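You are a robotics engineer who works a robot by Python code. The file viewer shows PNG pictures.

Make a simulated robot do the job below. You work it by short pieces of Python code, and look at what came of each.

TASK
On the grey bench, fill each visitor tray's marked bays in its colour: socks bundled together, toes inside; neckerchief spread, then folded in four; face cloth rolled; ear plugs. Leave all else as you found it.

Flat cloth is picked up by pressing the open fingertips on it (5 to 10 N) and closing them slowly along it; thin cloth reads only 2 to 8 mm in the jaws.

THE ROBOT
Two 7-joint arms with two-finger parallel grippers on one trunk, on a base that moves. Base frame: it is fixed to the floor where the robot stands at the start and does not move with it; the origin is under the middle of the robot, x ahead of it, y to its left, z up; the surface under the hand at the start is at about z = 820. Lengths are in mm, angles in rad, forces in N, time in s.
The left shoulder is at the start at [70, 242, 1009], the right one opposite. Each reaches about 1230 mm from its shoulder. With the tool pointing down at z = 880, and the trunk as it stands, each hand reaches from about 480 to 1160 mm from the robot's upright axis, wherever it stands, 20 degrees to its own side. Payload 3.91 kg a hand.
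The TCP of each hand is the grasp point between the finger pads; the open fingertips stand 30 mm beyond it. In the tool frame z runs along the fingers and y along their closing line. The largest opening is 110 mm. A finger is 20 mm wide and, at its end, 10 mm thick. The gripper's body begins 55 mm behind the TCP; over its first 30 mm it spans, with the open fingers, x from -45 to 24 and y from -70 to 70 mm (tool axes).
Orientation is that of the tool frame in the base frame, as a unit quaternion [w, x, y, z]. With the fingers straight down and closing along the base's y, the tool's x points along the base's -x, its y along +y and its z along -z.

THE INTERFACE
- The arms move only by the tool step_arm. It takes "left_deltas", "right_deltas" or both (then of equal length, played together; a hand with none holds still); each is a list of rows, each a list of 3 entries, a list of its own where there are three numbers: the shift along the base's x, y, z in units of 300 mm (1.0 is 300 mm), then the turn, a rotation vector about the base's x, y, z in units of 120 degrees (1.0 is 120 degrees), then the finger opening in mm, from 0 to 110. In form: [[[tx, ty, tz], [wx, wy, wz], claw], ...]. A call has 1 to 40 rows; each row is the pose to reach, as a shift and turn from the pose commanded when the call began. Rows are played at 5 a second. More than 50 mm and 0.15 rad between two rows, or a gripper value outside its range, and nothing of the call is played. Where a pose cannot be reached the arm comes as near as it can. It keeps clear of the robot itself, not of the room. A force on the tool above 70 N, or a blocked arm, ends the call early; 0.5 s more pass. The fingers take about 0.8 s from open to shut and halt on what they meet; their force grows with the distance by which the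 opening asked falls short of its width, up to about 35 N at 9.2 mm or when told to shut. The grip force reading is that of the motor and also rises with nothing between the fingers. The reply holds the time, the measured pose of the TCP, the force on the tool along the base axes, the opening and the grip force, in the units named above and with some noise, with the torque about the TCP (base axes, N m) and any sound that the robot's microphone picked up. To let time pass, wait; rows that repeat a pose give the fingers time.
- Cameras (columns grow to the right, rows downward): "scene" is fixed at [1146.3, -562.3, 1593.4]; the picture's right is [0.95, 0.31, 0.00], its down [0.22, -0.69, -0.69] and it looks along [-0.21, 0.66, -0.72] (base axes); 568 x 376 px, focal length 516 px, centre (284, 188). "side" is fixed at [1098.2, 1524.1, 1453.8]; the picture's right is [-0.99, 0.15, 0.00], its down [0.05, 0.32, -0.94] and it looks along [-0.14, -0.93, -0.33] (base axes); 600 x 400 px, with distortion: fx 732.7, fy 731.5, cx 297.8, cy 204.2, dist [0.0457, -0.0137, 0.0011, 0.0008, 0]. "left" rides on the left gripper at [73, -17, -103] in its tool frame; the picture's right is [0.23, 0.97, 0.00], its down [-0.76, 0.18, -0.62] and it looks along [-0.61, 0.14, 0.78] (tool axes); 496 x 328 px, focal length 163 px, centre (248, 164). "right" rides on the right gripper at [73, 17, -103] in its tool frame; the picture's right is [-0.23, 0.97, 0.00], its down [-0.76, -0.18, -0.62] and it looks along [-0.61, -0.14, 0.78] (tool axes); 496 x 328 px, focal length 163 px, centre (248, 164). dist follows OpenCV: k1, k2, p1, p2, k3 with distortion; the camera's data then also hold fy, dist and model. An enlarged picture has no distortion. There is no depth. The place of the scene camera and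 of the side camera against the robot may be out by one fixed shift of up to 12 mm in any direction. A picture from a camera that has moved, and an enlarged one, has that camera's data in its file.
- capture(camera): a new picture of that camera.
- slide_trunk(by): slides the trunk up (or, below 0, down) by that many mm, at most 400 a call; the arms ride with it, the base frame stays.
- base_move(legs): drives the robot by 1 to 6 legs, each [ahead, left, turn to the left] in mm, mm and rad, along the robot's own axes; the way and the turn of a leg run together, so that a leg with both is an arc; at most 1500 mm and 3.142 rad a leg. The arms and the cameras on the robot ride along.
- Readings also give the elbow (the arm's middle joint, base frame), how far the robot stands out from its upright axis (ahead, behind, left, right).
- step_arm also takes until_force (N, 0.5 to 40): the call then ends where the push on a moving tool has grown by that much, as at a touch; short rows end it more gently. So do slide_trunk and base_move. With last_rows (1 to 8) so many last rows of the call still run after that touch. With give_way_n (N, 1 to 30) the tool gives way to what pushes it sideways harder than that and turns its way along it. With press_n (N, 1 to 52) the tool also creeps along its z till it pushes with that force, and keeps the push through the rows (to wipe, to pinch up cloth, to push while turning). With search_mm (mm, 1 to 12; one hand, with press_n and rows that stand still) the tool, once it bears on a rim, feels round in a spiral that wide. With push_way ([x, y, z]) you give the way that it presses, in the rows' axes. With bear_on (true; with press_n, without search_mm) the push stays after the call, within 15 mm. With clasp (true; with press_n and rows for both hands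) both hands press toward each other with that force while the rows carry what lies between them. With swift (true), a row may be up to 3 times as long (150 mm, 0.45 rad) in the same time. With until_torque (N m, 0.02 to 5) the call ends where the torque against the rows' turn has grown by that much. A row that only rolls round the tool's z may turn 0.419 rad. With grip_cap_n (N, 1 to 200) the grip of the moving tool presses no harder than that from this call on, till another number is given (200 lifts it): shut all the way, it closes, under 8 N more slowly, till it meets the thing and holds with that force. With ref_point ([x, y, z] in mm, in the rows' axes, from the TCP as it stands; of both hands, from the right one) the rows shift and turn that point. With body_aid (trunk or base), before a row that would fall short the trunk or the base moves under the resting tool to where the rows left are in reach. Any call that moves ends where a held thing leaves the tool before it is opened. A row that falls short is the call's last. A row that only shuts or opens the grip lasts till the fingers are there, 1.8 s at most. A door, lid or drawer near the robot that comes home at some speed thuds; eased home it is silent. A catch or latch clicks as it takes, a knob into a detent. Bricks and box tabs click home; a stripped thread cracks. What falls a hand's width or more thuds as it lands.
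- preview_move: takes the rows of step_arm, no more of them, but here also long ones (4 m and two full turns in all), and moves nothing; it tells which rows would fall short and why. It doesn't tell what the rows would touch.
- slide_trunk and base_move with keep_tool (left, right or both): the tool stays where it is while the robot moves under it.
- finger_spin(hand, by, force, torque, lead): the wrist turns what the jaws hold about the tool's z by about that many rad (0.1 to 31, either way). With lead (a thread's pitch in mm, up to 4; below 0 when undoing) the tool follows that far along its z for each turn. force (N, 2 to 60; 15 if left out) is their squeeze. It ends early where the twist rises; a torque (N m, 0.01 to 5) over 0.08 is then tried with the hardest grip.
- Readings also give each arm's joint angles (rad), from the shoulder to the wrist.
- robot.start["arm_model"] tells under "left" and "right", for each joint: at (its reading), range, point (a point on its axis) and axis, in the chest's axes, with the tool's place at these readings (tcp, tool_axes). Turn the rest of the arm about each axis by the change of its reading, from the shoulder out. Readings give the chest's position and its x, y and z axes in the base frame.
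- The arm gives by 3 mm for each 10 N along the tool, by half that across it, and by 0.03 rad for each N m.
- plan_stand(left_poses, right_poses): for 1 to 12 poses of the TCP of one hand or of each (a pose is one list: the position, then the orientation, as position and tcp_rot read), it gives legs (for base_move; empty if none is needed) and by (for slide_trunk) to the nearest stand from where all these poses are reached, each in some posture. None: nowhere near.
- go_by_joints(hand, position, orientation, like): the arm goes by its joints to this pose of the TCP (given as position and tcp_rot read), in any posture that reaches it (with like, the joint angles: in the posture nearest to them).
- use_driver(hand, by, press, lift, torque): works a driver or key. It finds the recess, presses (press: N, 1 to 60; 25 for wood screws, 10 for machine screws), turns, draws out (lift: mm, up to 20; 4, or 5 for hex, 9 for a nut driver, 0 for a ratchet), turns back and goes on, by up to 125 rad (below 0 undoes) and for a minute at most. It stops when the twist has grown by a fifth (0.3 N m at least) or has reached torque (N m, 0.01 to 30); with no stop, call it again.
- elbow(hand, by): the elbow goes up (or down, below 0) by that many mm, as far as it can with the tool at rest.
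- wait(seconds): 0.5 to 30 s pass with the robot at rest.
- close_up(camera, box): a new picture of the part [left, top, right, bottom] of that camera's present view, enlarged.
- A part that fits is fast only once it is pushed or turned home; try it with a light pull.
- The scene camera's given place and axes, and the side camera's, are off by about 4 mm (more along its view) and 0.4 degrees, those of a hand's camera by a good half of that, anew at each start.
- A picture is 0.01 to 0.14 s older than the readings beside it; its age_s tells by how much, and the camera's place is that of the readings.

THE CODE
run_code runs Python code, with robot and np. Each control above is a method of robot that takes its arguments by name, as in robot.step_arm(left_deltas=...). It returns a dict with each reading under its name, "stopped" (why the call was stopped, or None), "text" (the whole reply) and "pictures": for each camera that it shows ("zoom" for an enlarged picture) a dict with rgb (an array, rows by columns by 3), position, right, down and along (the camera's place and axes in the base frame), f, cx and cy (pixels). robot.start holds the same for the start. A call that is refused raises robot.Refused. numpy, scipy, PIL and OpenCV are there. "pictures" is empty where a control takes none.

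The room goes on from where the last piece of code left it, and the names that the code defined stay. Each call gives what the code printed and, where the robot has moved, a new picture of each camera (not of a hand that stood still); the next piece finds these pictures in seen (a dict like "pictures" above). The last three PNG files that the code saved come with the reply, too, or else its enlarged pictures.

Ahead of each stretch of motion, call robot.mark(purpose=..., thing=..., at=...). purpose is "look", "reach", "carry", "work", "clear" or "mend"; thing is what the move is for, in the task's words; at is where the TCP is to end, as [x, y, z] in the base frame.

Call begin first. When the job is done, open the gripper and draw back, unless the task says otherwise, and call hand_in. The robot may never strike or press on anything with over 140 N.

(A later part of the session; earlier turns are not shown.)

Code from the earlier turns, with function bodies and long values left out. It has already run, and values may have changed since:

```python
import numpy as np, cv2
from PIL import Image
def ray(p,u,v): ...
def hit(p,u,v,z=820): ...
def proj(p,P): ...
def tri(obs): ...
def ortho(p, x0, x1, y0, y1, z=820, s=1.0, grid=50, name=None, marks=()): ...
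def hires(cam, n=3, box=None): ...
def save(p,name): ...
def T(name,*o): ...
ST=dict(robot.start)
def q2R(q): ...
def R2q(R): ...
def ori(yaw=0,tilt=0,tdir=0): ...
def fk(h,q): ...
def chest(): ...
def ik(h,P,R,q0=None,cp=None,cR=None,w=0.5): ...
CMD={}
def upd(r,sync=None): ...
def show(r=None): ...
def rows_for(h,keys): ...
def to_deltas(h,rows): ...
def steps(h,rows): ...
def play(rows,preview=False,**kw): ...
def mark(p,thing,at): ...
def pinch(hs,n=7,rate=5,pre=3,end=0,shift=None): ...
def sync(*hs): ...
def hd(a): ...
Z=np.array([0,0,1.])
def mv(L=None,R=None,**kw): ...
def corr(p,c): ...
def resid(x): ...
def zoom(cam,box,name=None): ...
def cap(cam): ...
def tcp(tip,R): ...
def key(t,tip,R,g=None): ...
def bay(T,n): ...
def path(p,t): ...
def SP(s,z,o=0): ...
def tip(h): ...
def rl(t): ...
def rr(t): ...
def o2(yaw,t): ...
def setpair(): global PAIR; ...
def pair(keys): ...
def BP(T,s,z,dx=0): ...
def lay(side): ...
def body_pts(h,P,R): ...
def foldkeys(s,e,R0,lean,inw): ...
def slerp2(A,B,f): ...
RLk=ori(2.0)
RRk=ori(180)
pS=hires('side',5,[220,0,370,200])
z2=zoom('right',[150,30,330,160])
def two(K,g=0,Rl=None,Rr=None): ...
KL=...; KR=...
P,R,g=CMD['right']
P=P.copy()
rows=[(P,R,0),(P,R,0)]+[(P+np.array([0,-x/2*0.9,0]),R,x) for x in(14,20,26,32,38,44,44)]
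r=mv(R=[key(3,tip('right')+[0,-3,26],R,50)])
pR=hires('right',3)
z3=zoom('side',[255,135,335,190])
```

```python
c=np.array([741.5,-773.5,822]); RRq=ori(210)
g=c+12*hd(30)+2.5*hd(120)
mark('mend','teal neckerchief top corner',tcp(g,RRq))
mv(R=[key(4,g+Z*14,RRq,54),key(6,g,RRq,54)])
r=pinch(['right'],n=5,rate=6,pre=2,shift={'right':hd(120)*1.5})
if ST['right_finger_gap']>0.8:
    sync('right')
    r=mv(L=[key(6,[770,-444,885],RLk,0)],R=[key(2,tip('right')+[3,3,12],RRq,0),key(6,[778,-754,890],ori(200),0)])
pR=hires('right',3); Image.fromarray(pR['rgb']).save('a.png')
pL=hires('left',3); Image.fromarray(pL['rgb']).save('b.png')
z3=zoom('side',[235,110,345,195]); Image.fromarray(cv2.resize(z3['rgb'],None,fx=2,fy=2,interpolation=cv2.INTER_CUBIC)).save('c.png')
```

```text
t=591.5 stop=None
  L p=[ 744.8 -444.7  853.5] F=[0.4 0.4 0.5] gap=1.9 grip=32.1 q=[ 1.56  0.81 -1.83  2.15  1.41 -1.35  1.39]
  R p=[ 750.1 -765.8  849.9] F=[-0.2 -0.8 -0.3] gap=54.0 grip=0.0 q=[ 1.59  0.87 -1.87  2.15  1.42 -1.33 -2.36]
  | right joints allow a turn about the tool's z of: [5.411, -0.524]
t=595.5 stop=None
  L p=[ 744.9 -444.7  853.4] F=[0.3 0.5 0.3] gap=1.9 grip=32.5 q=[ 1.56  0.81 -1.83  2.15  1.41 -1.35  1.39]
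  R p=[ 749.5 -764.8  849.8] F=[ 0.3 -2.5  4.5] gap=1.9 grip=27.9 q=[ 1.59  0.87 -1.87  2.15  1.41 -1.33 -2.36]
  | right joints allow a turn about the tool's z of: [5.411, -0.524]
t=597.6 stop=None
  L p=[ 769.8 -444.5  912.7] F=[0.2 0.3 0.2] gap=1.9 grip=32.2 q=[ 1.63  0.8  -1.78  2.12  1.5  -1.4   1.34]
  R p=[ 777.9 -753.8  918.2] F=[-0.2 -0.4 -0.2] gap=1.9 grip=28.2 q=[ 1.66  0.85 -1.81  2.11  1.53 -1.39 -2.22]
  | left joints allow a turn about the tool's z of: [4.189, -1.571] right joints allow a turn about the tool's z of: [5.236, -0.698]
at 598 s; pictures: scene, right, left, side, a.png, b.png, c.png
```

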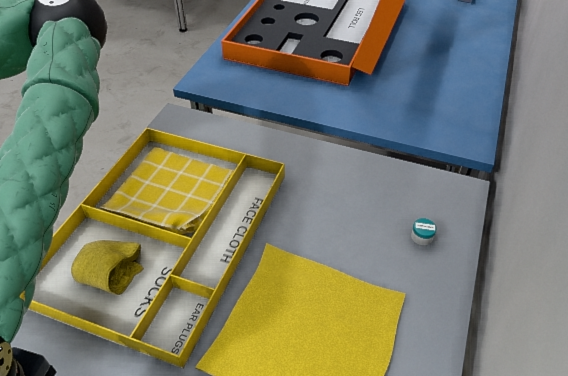

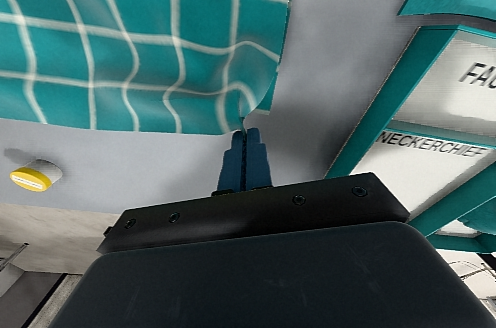

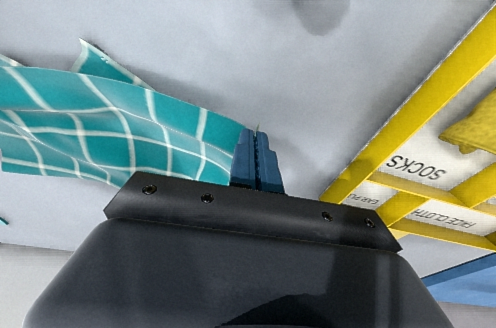

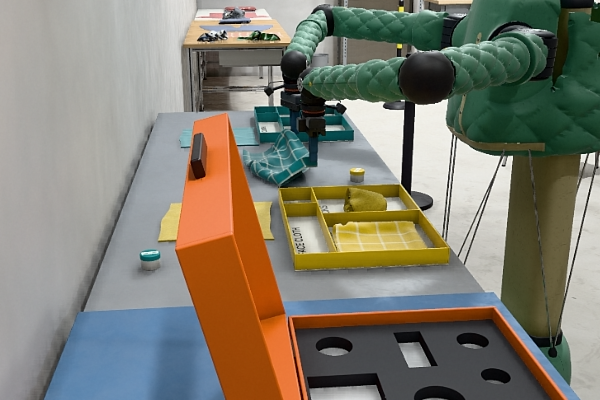

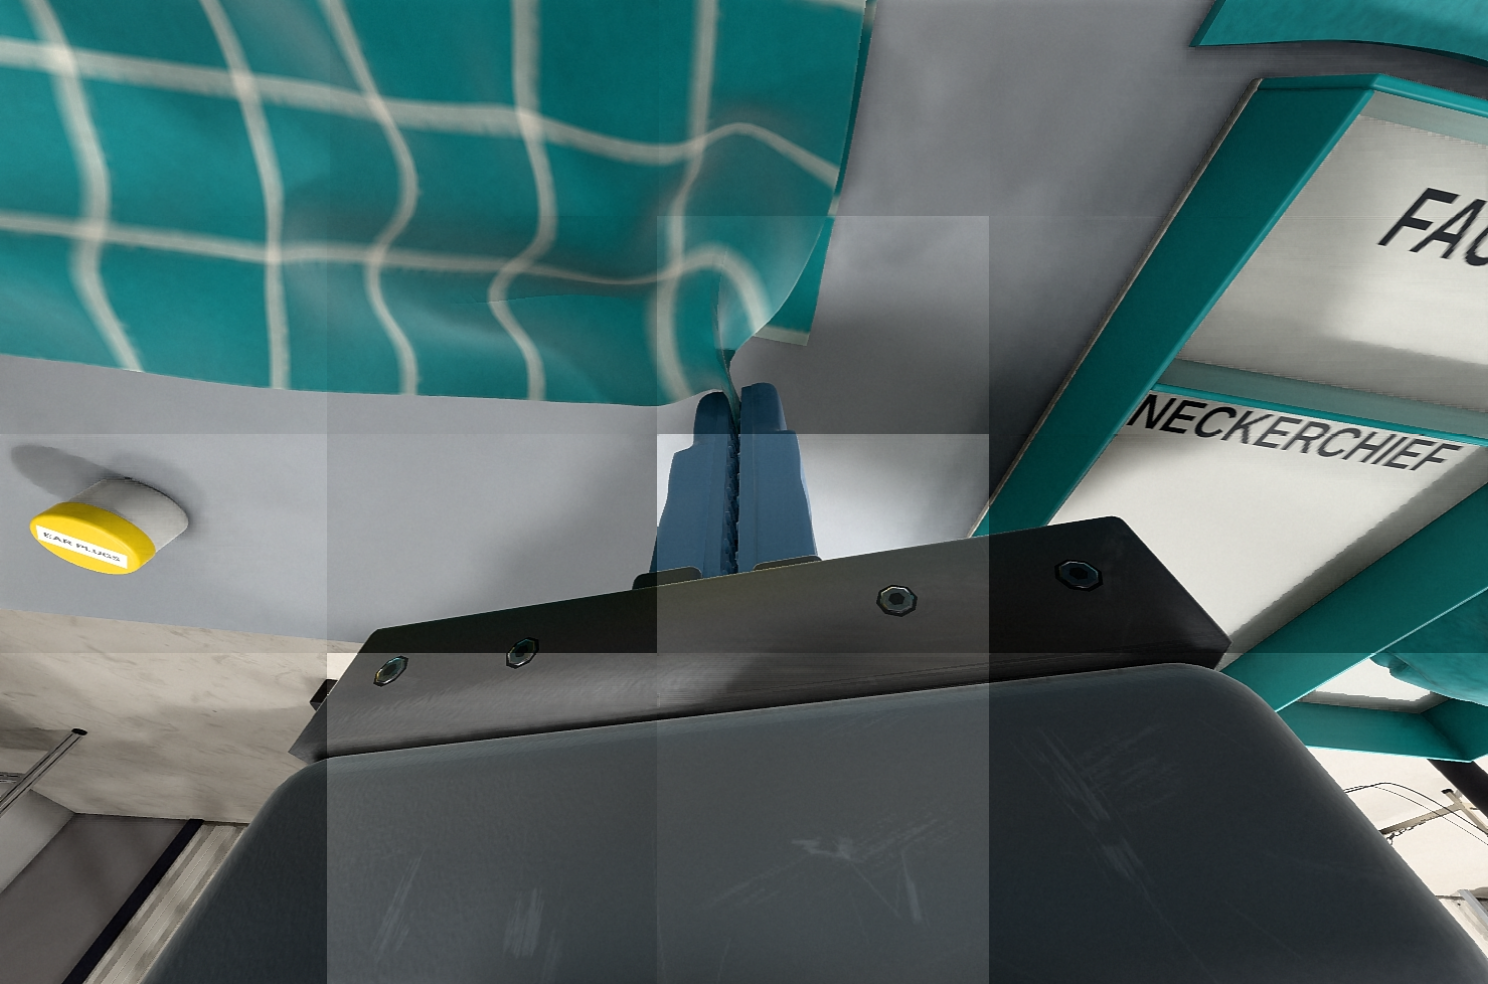

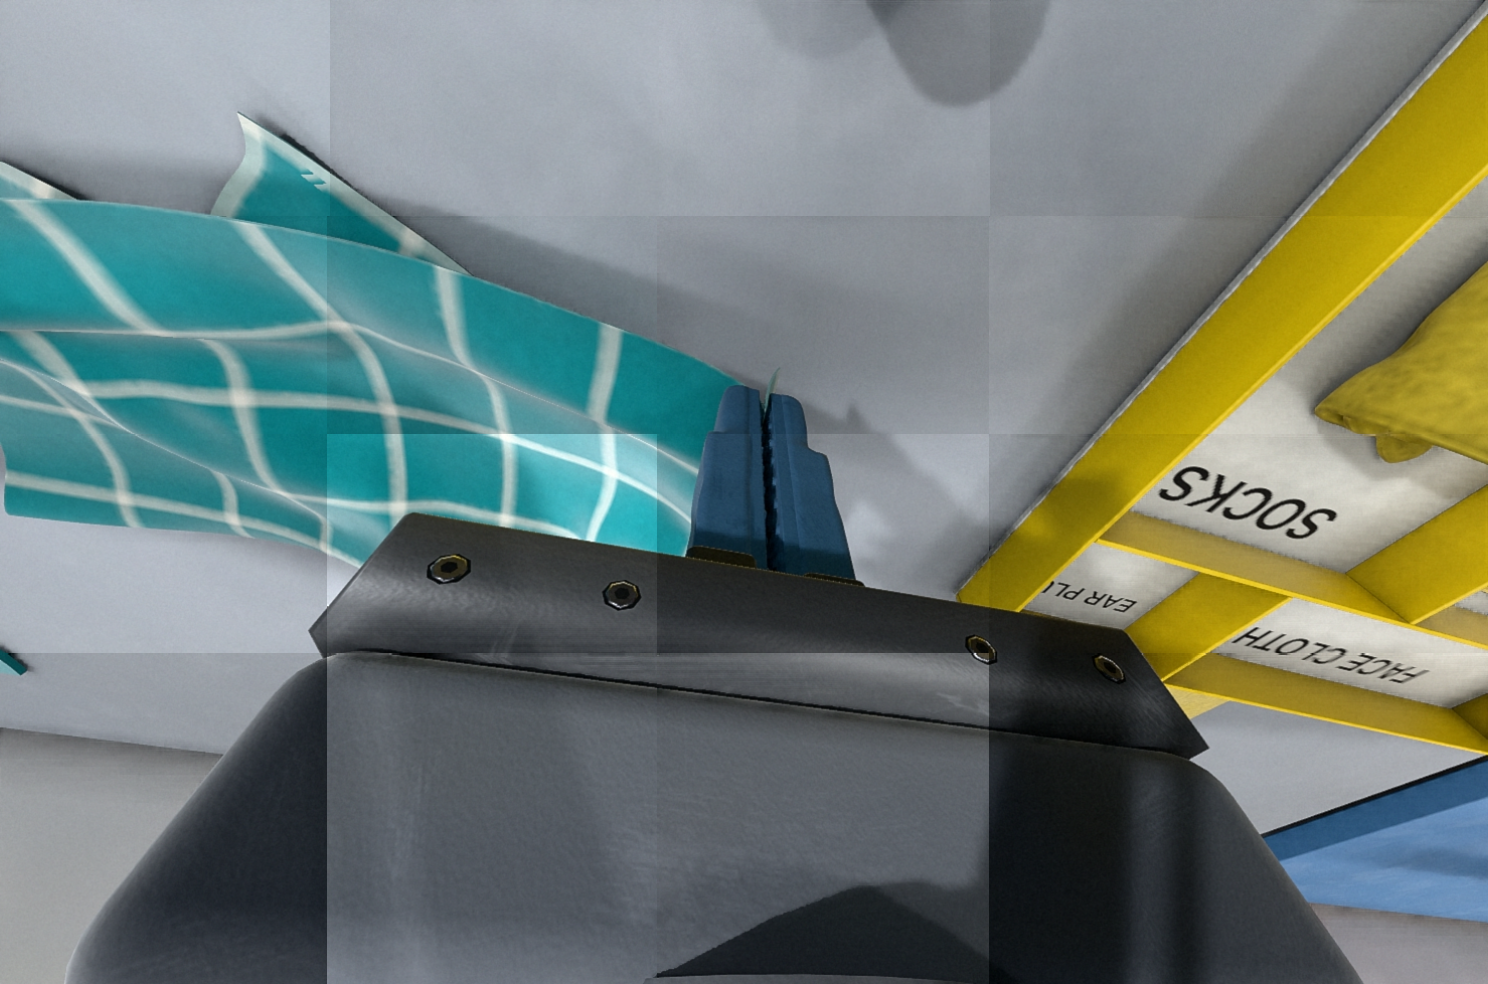

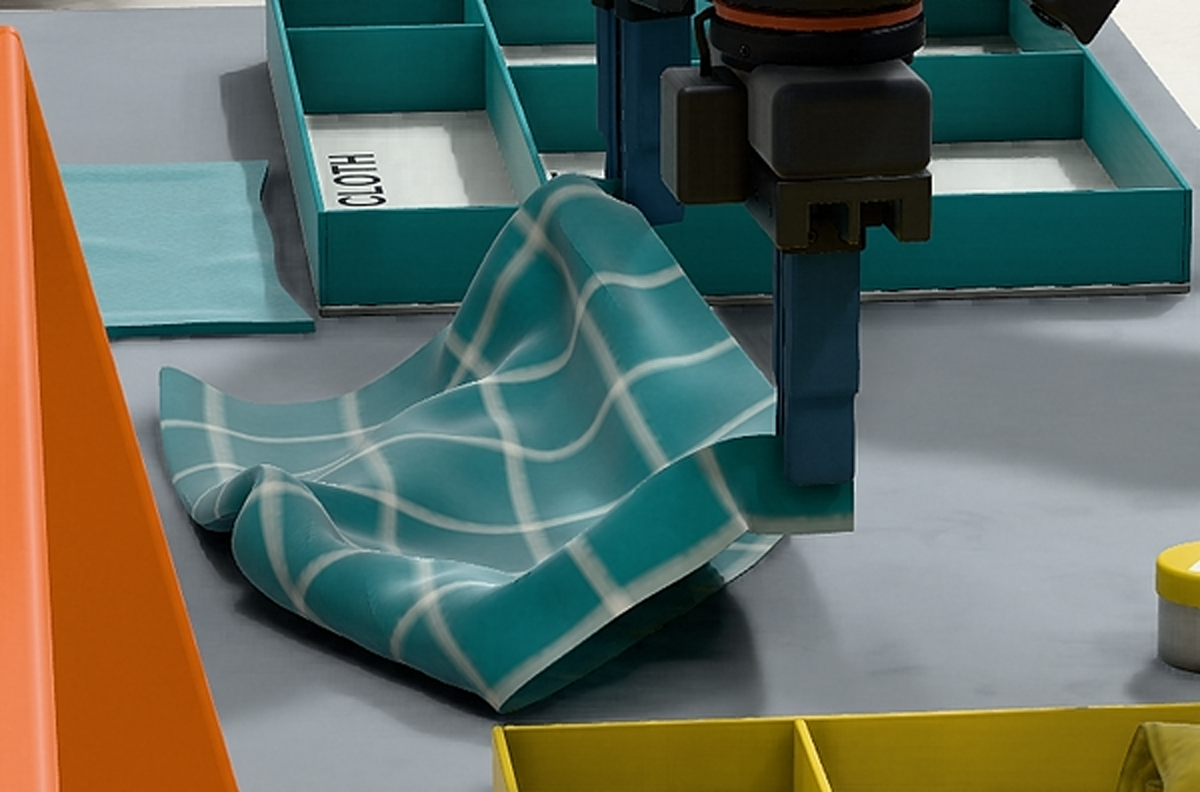

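```python
h=hit(pR,808,345,822); print(h)
def two(K,g=0,Rl=None,Rr=None,y=-599.):
    L=[];R=[]
    for t,x,z,w in K:
        c=np.array([x,y,z]); d=hd(91.5)*w/2
        L.append(key(t,c+d,Rl or RLk,g)); R.append(key(t,c-d,Rr or RRk,g))
    return L,R
RRk=ori(196)
if np.hypot(h[0]-777,h[1]+782)<15:
    KL,KR=two([(4,810,975,310),(8,835,1070,310),(12,800,1170,310),(16,730,1235,310)])
    r=mv(L=KL,R=KR,preview=True)
    if 'every row' in r['text']:
        mark('mend','teal neckerchief',KL[-1][1])
        r=mv(L=KL,R=KR)
        pR=hires('right',3); Image.fromarray(pR['rgb']).save('a.png')
        pL=hires('left',3); Image.fromarray(pL['rgb']).save('b.png')
        pS=hires('side',5,[240,0,390,200]); Image.fromarray(pS['rgb']).save('c.png')
```

```text
[ 775.68 -781.44  822.  ]
left rows 16 max step 31.8 0.0
right rows 16 max step 31.5 0.024
every row is in reach
t=602.0 stop=None
  L p=[ 725.  -445.4 1263. ] F=[0.3 0.3 0. ] gap=1.9 grip=32.6 q=[ 2.03  0.8  -1.52  2.07  2.03 -1.74  1.34]
  R p=[ 734.4 -753.9 1262.9] F=[-0.2 -0.4 -0.4] gap=1.9 grip=27.9 q=[ 2.05  0.84 -1.55  2.06  2.03 -1.75 -2.15]
  | left joints allow a turn about the tool's z of: [4.363, -1.745] right joints allow a turn about the tool's z of: [5.585, -0.873]
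at 604 s; pictures: scene, right, left, side, a.png, b.png, c.png
```

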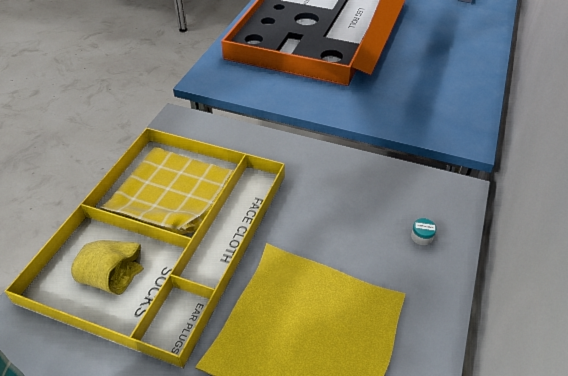

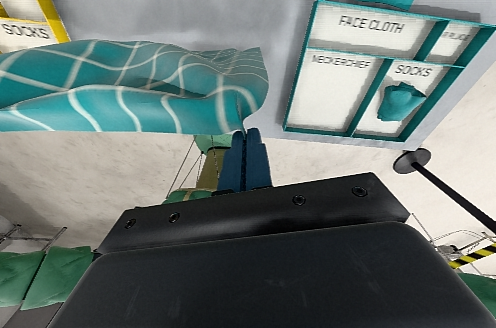

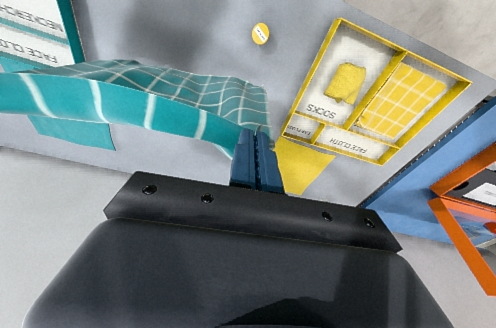

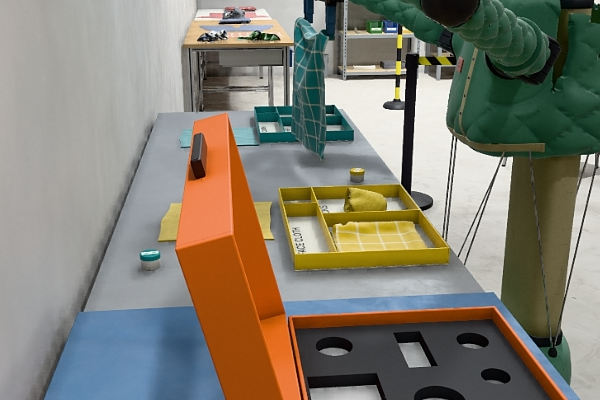

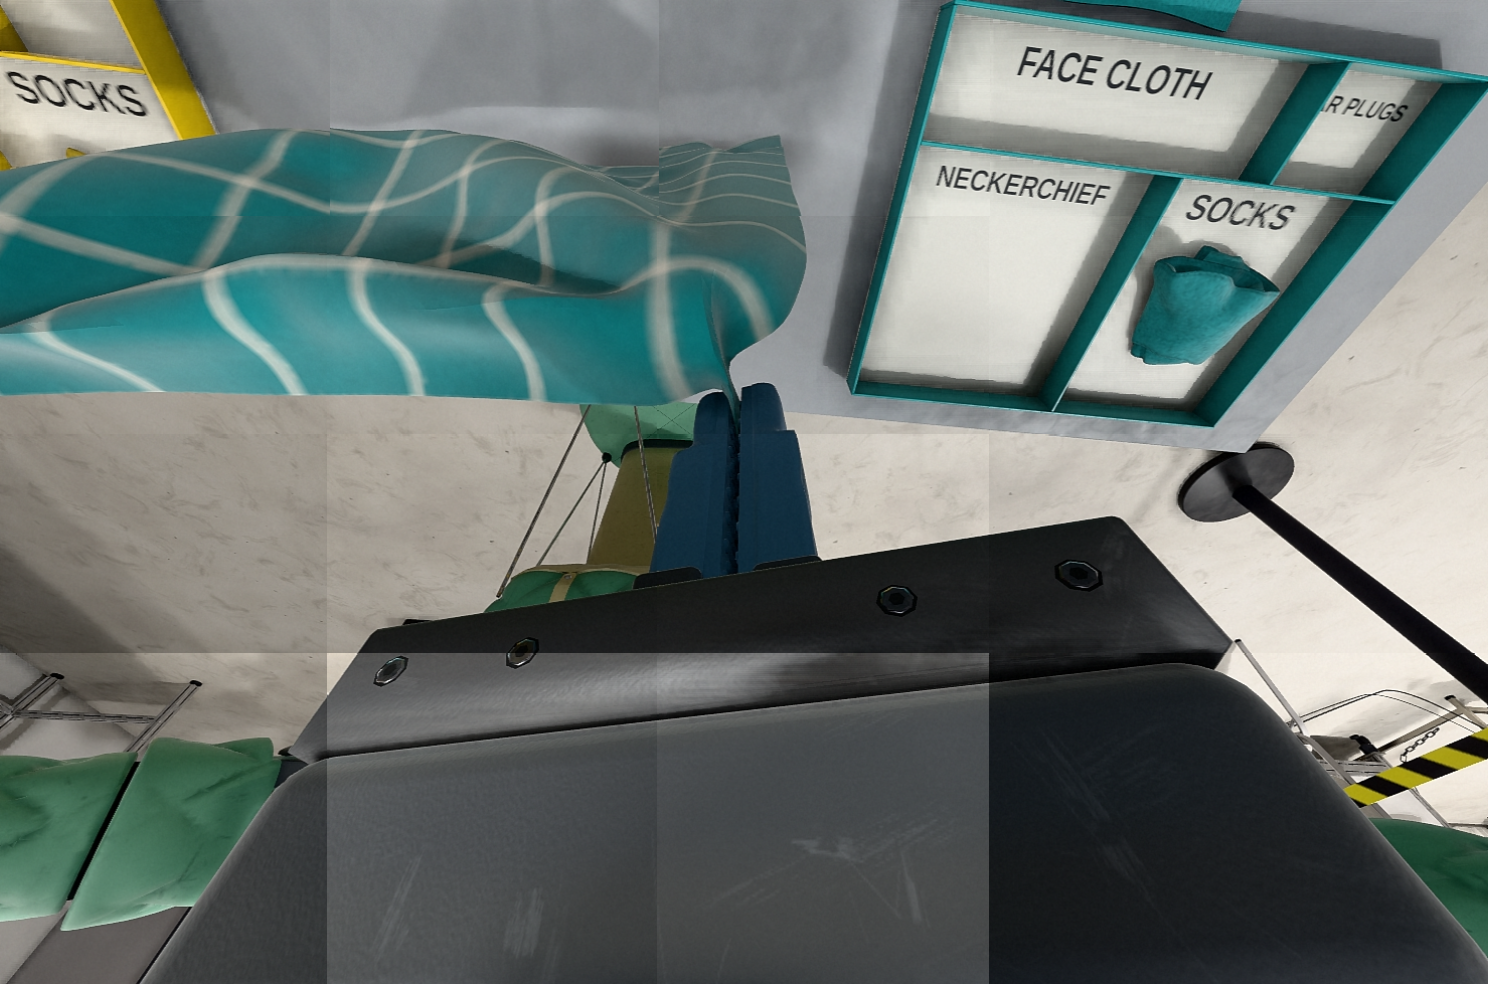

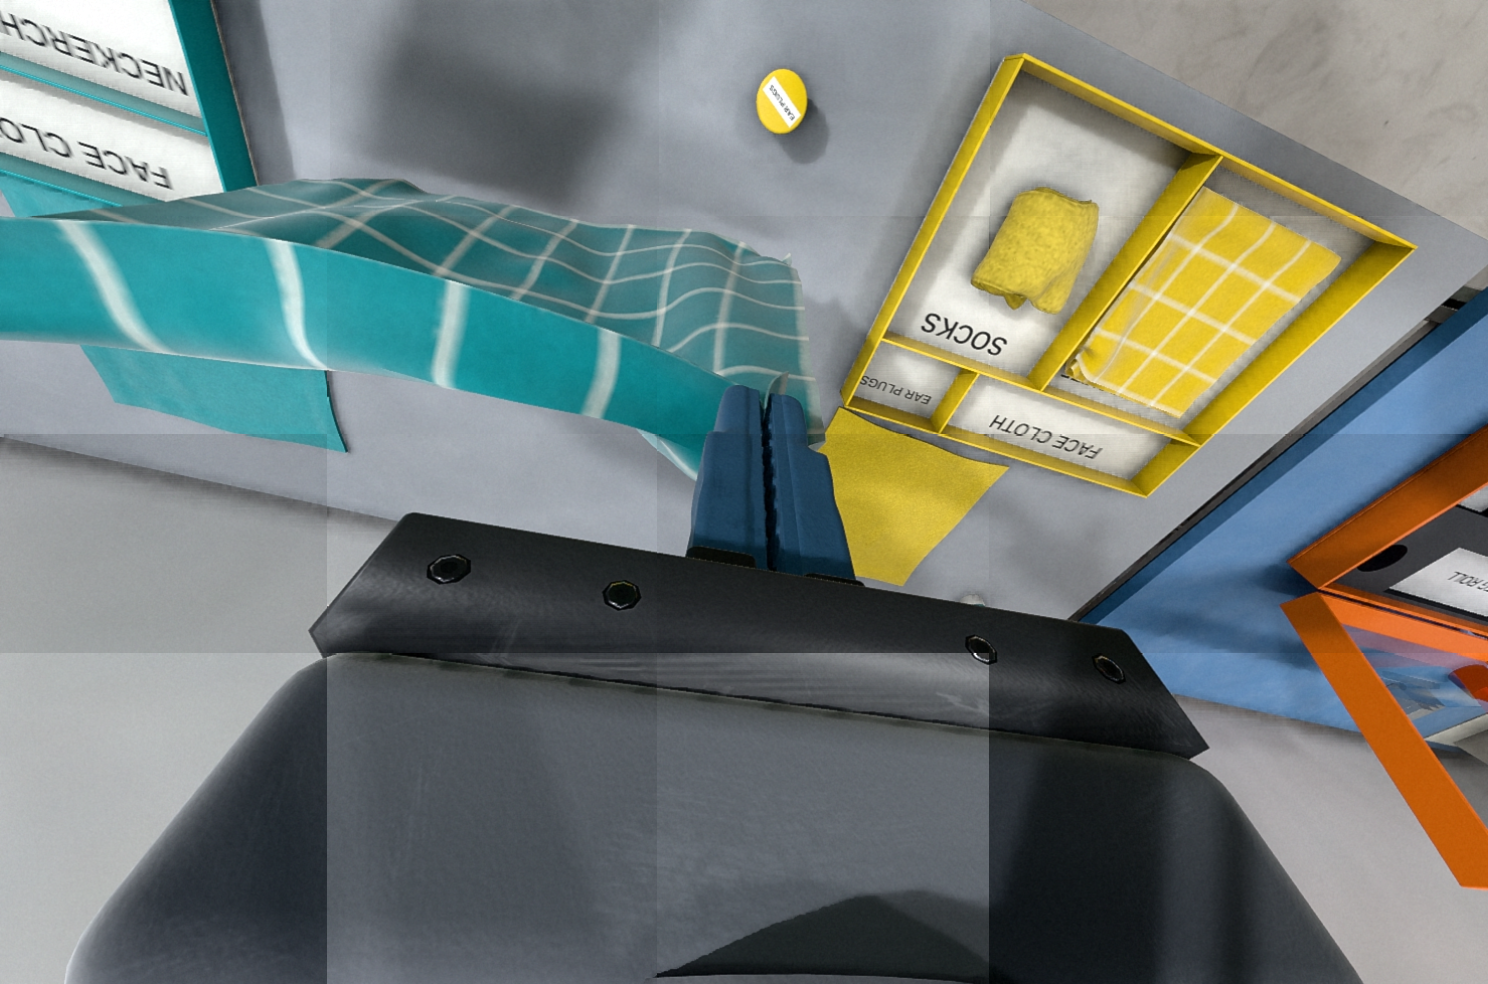

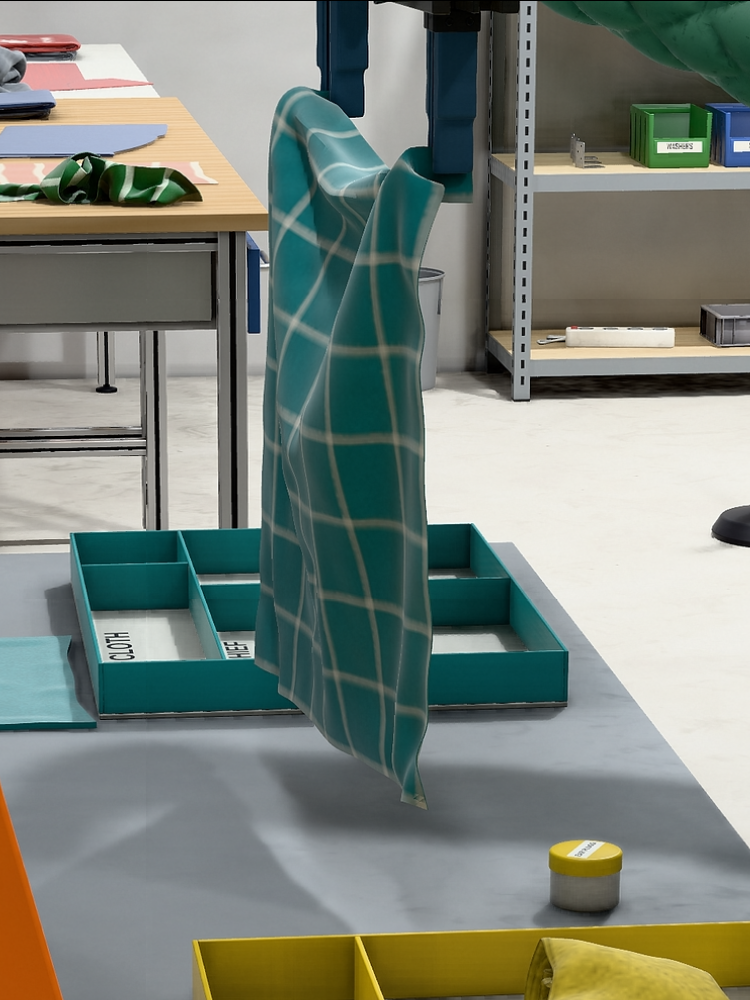

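```python
def hity(p,u,v,y):
    d=ray(p,u,v); o=np.array(p['position']); return o+d*(y-o[1])/d[1]
print(hity(pS,425,808,-405),hity(pS,257,665,-780))
KL,KR=two([(3,722,1205,310),(6,735,1175,310),(9,775,1148,311),(14,850,1095,311),(20,945,1025,311),(25,1020,975,311),(27,1040,965,311)])
mark('work','teal neckerchief lower half',KL[-1][1])
r=mv(L=KL,R=KR)
pR=hires('right',3); Image.fromarray(pR['rgb']).save('a.png')
pL=hires('left',3); Image.fromarray(pL['rgb']).save('b.png')
pS=hires('side',6,[200,90,380,210]); Image.fromarray(pS['rgb']).save('c.png')
```

```text
[ 743.   -405.    892.01] [ 785.   -780.    885.81]
t=610.9 stop=None
  L p=[1036.1 -444.6  991.9] F=[0.1 0.7 0.1] gap=1.9 grip=32.8 q=[ 1.68  0.56 -1.71  1.44  1.66 -1.5   0.9 ]
  R p=[1044.3 -754.2  992.8] F=[-0.4 -0.1 -0.6] gap=1.9 grip=27.8 q=[ 1.69  0.59 -1.73  1.43  1.68 -1.49 -2.59]
  | left joints allow a turn about the tool's z of: [3.84, -2.094] right joints allow a turn about the tool's z of: [5.585, -0.349]
at 611 s; pictures: scene, right, left, side, a.png, b.png, c.png
```

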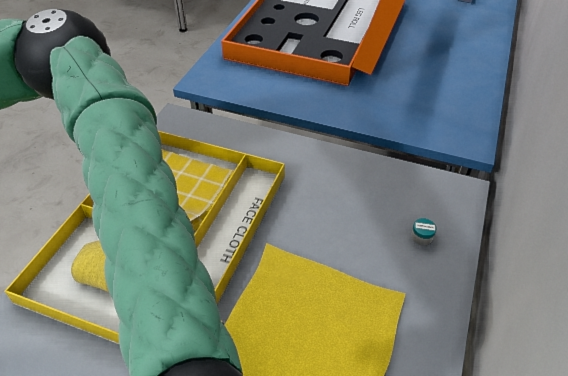

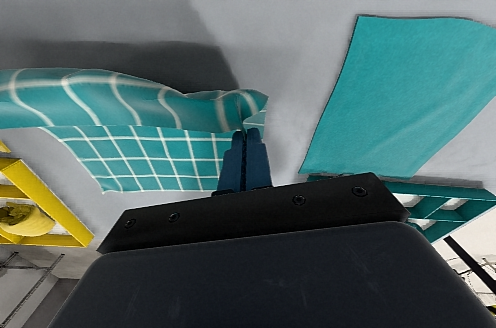

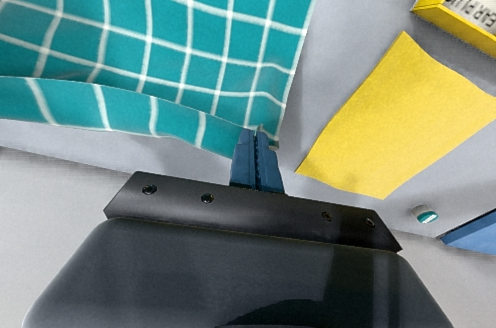

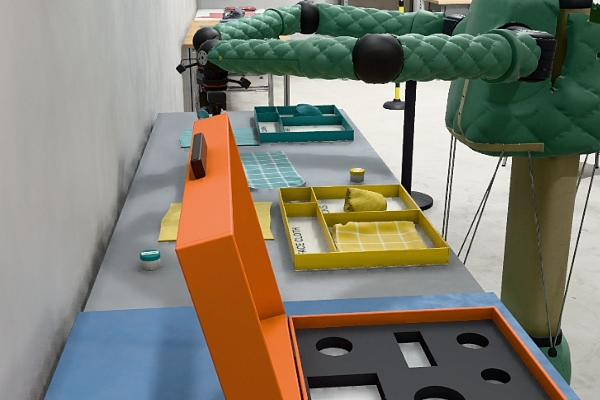

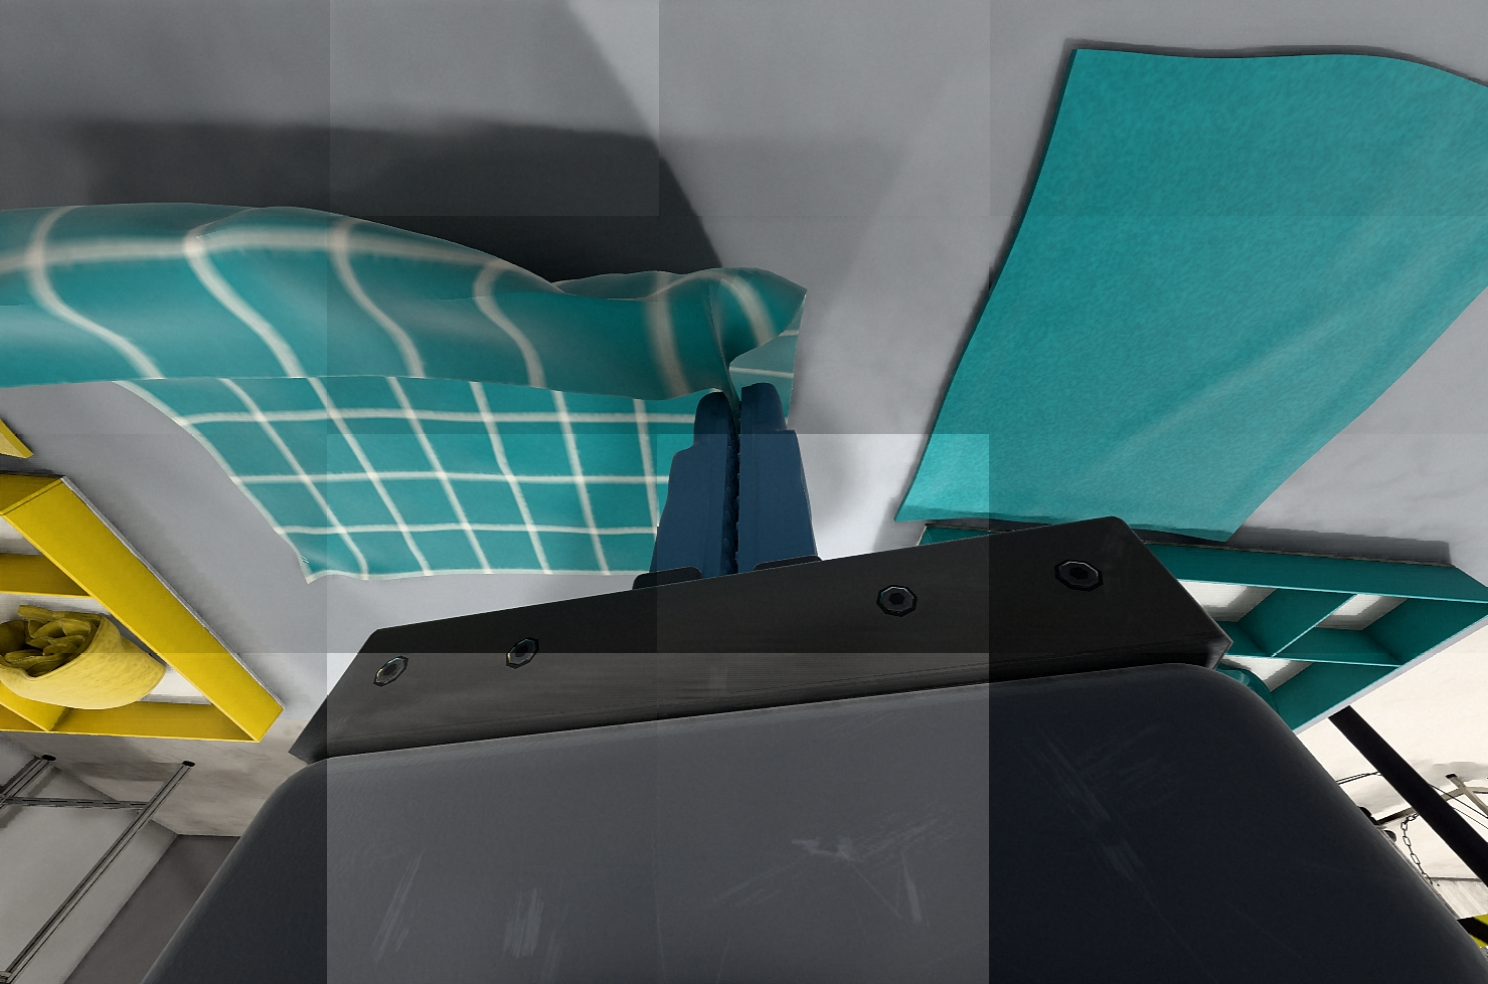

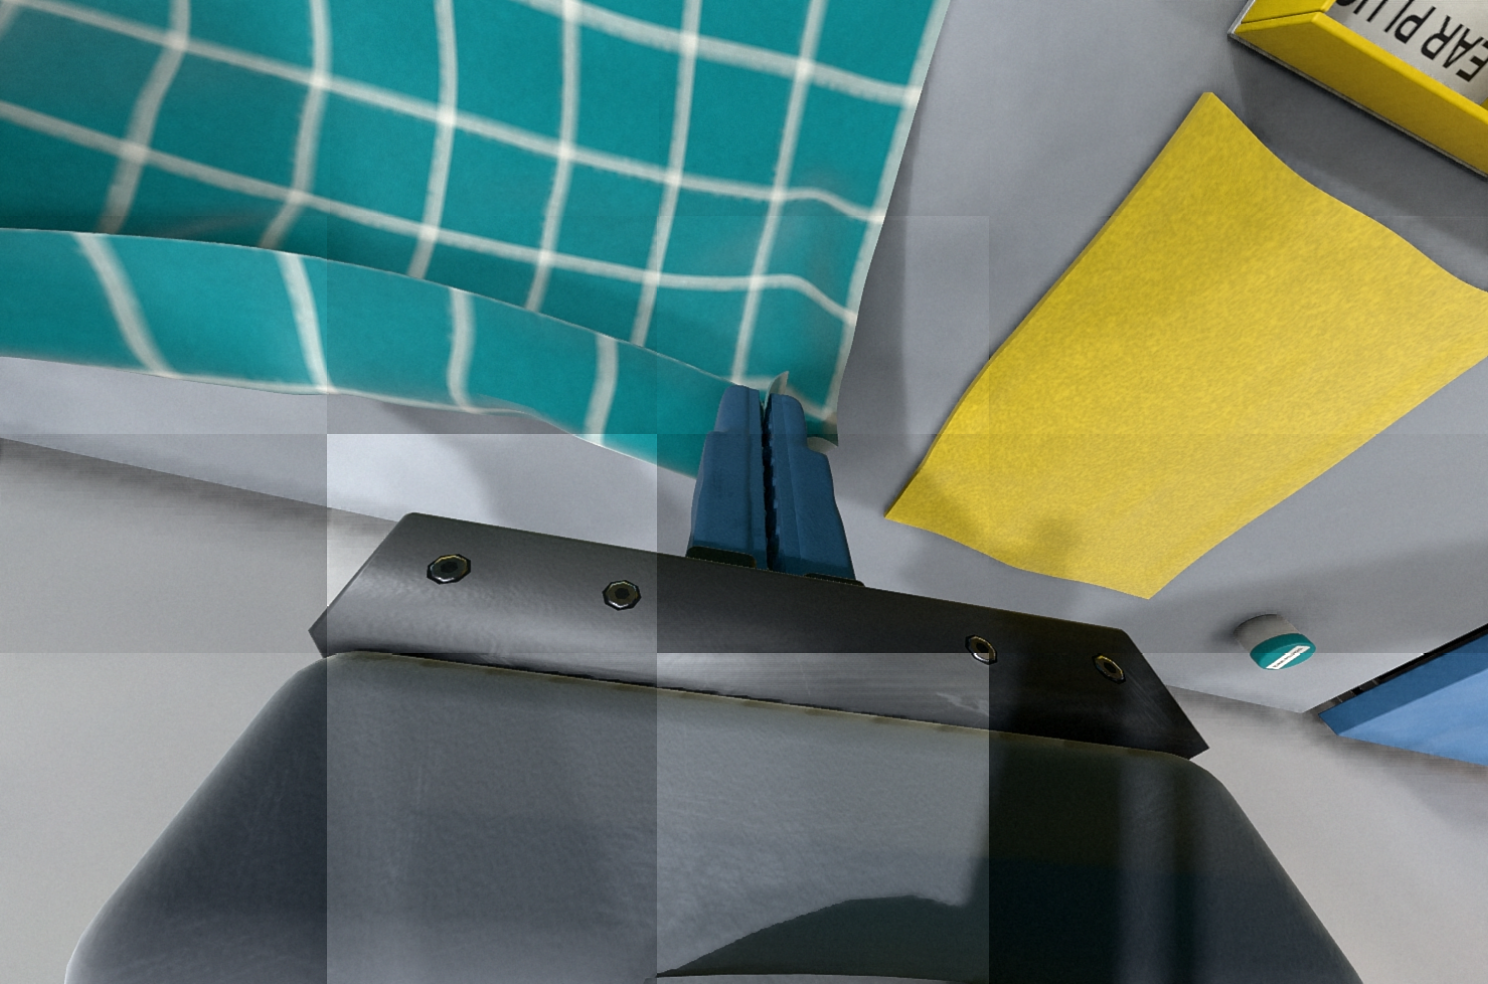

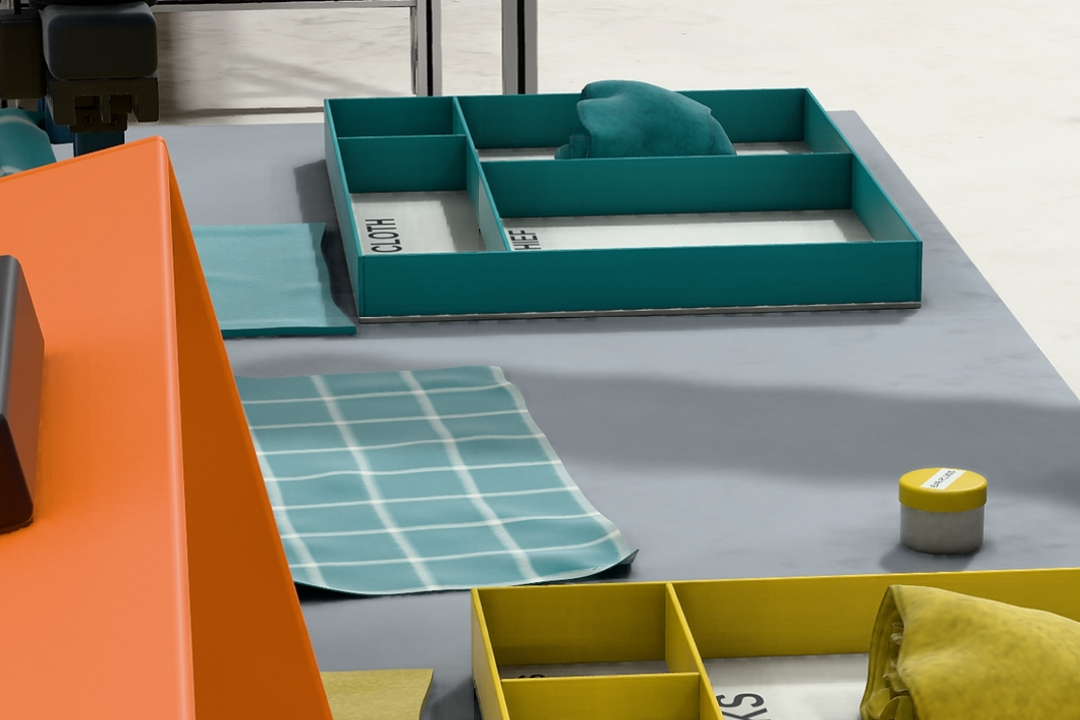

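```python
a=ortho(pR,760,1080,-820,-360,z=822,s=2.2,grid=20)
b=ortho(pS,760,1080,-820,-360,z=822,s=2.2,grid=20)
Image.fromarray(a).save('a.png'); Image.fromarray(b).save('b.png')
ortho(pL,860,1080,-820,-360,z=822,s=2.2,grid=20,name='c.png')
```

```text
at 611 s; pictures: a.png, b.png, c.png
```

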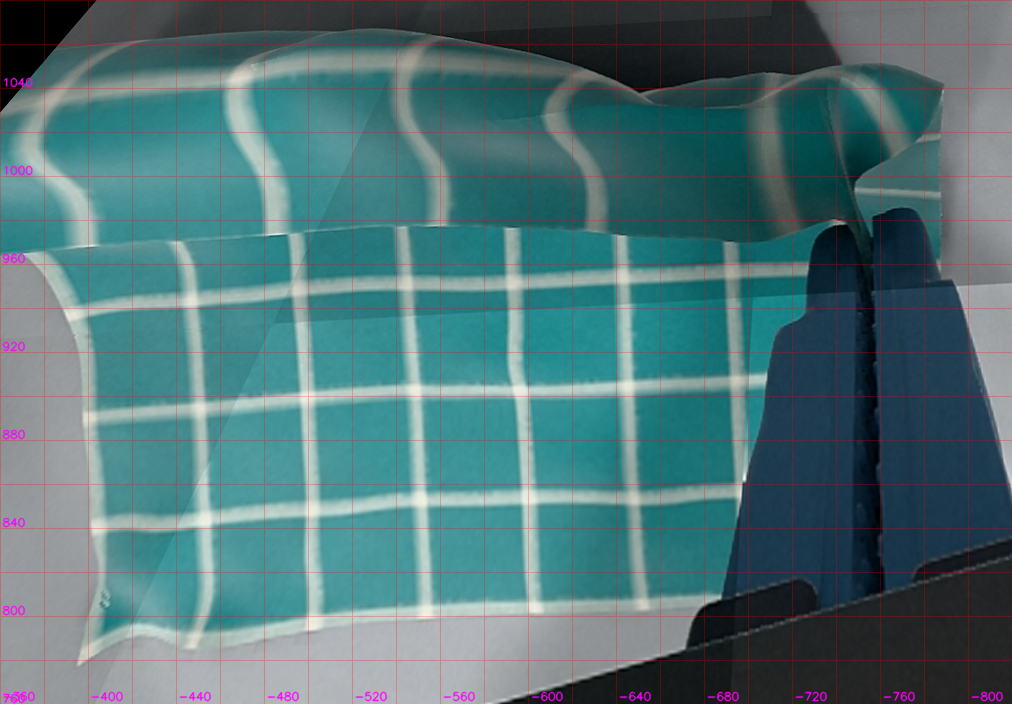

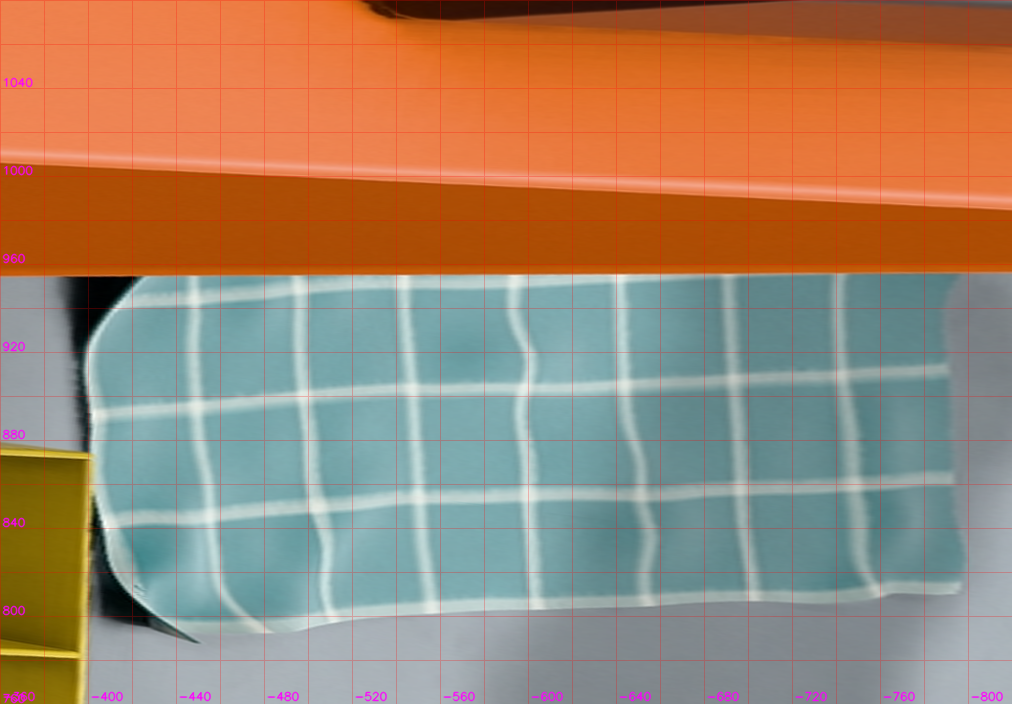

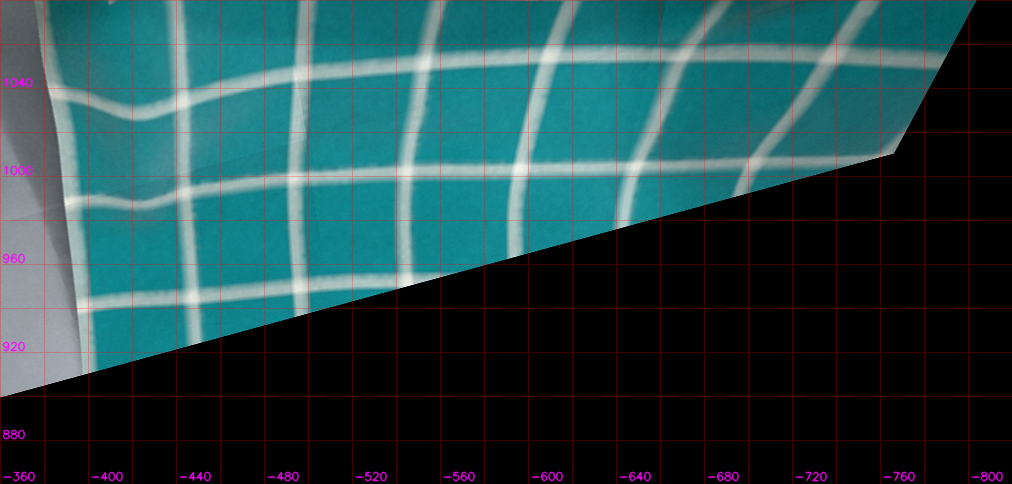

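```python
def two2(K,g=0):
    L=[];R=[]
    for t,x,y,z,w,a,Rr in K:
        c=np.array([x,y,z]); d=hd(90+a)*w/2
        L.append(key(t,c+d,ori(3),g)); R.append(key(t,c-d,ori(Rr),g))
    return L,R
KL,KR=two2([(3,1010,-601,968,311,2,196),(6,965,-603,952,311,2.5,199),(12,890,-607,892,312,3,205),(17,843,-609.5,850,312,3.3,209),(20,824,-610.5,834,313,3.3,210),(22,817,-610.5,828,313,3.3,210)])
mark('work','teal neckerchief first fold',KL[-1][1])
r=mv(L=KL,R=KR)
pL=hires('left',3); pR=hires('right',3)
a=ortho(pL,750,1010,-640,-370,z=823,s=2.2,grid=20,marks=[tip('left')])
b=ortho(pR,750,1010,-830,-560,z=823,s=2.2,grid=20,marks=[tip('right')])
Image.fromarray(np.hstack([a,b])).save('a.png')
z3=zoom('side',[225,130,325,200]); Image.fromarray(cv2.resize(z3['rgb'],None,fx=2,fy=2,interpolation=cv2.INTER_CUBIC)).save('c.png')
```

```text
t=615.6 stop=None
  L p=[ 807.6 -455.2  855.8] F=[0.4 0.3 0.2] gap=1.9 grip=32.3 q=[ 1.57  0.75 -1.82  2.    1.45 -1.35  1.31]
  R p=[ 825.8 -766.5  856.2] F=[-0.3 -0.6 -0.2] gap=1.9 grip=27.7 q=[ 1.58  0.82 -1.83  1.98  1.47 -1.34 -2.48]
  | left joints allow a turn about the tool's z of: [4.189, -1.745] right joints allow a turn about the tool's z of: [5.411, -0.524]
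at 616 s; pictures: scene, right, left, side, a.png, c.png
```

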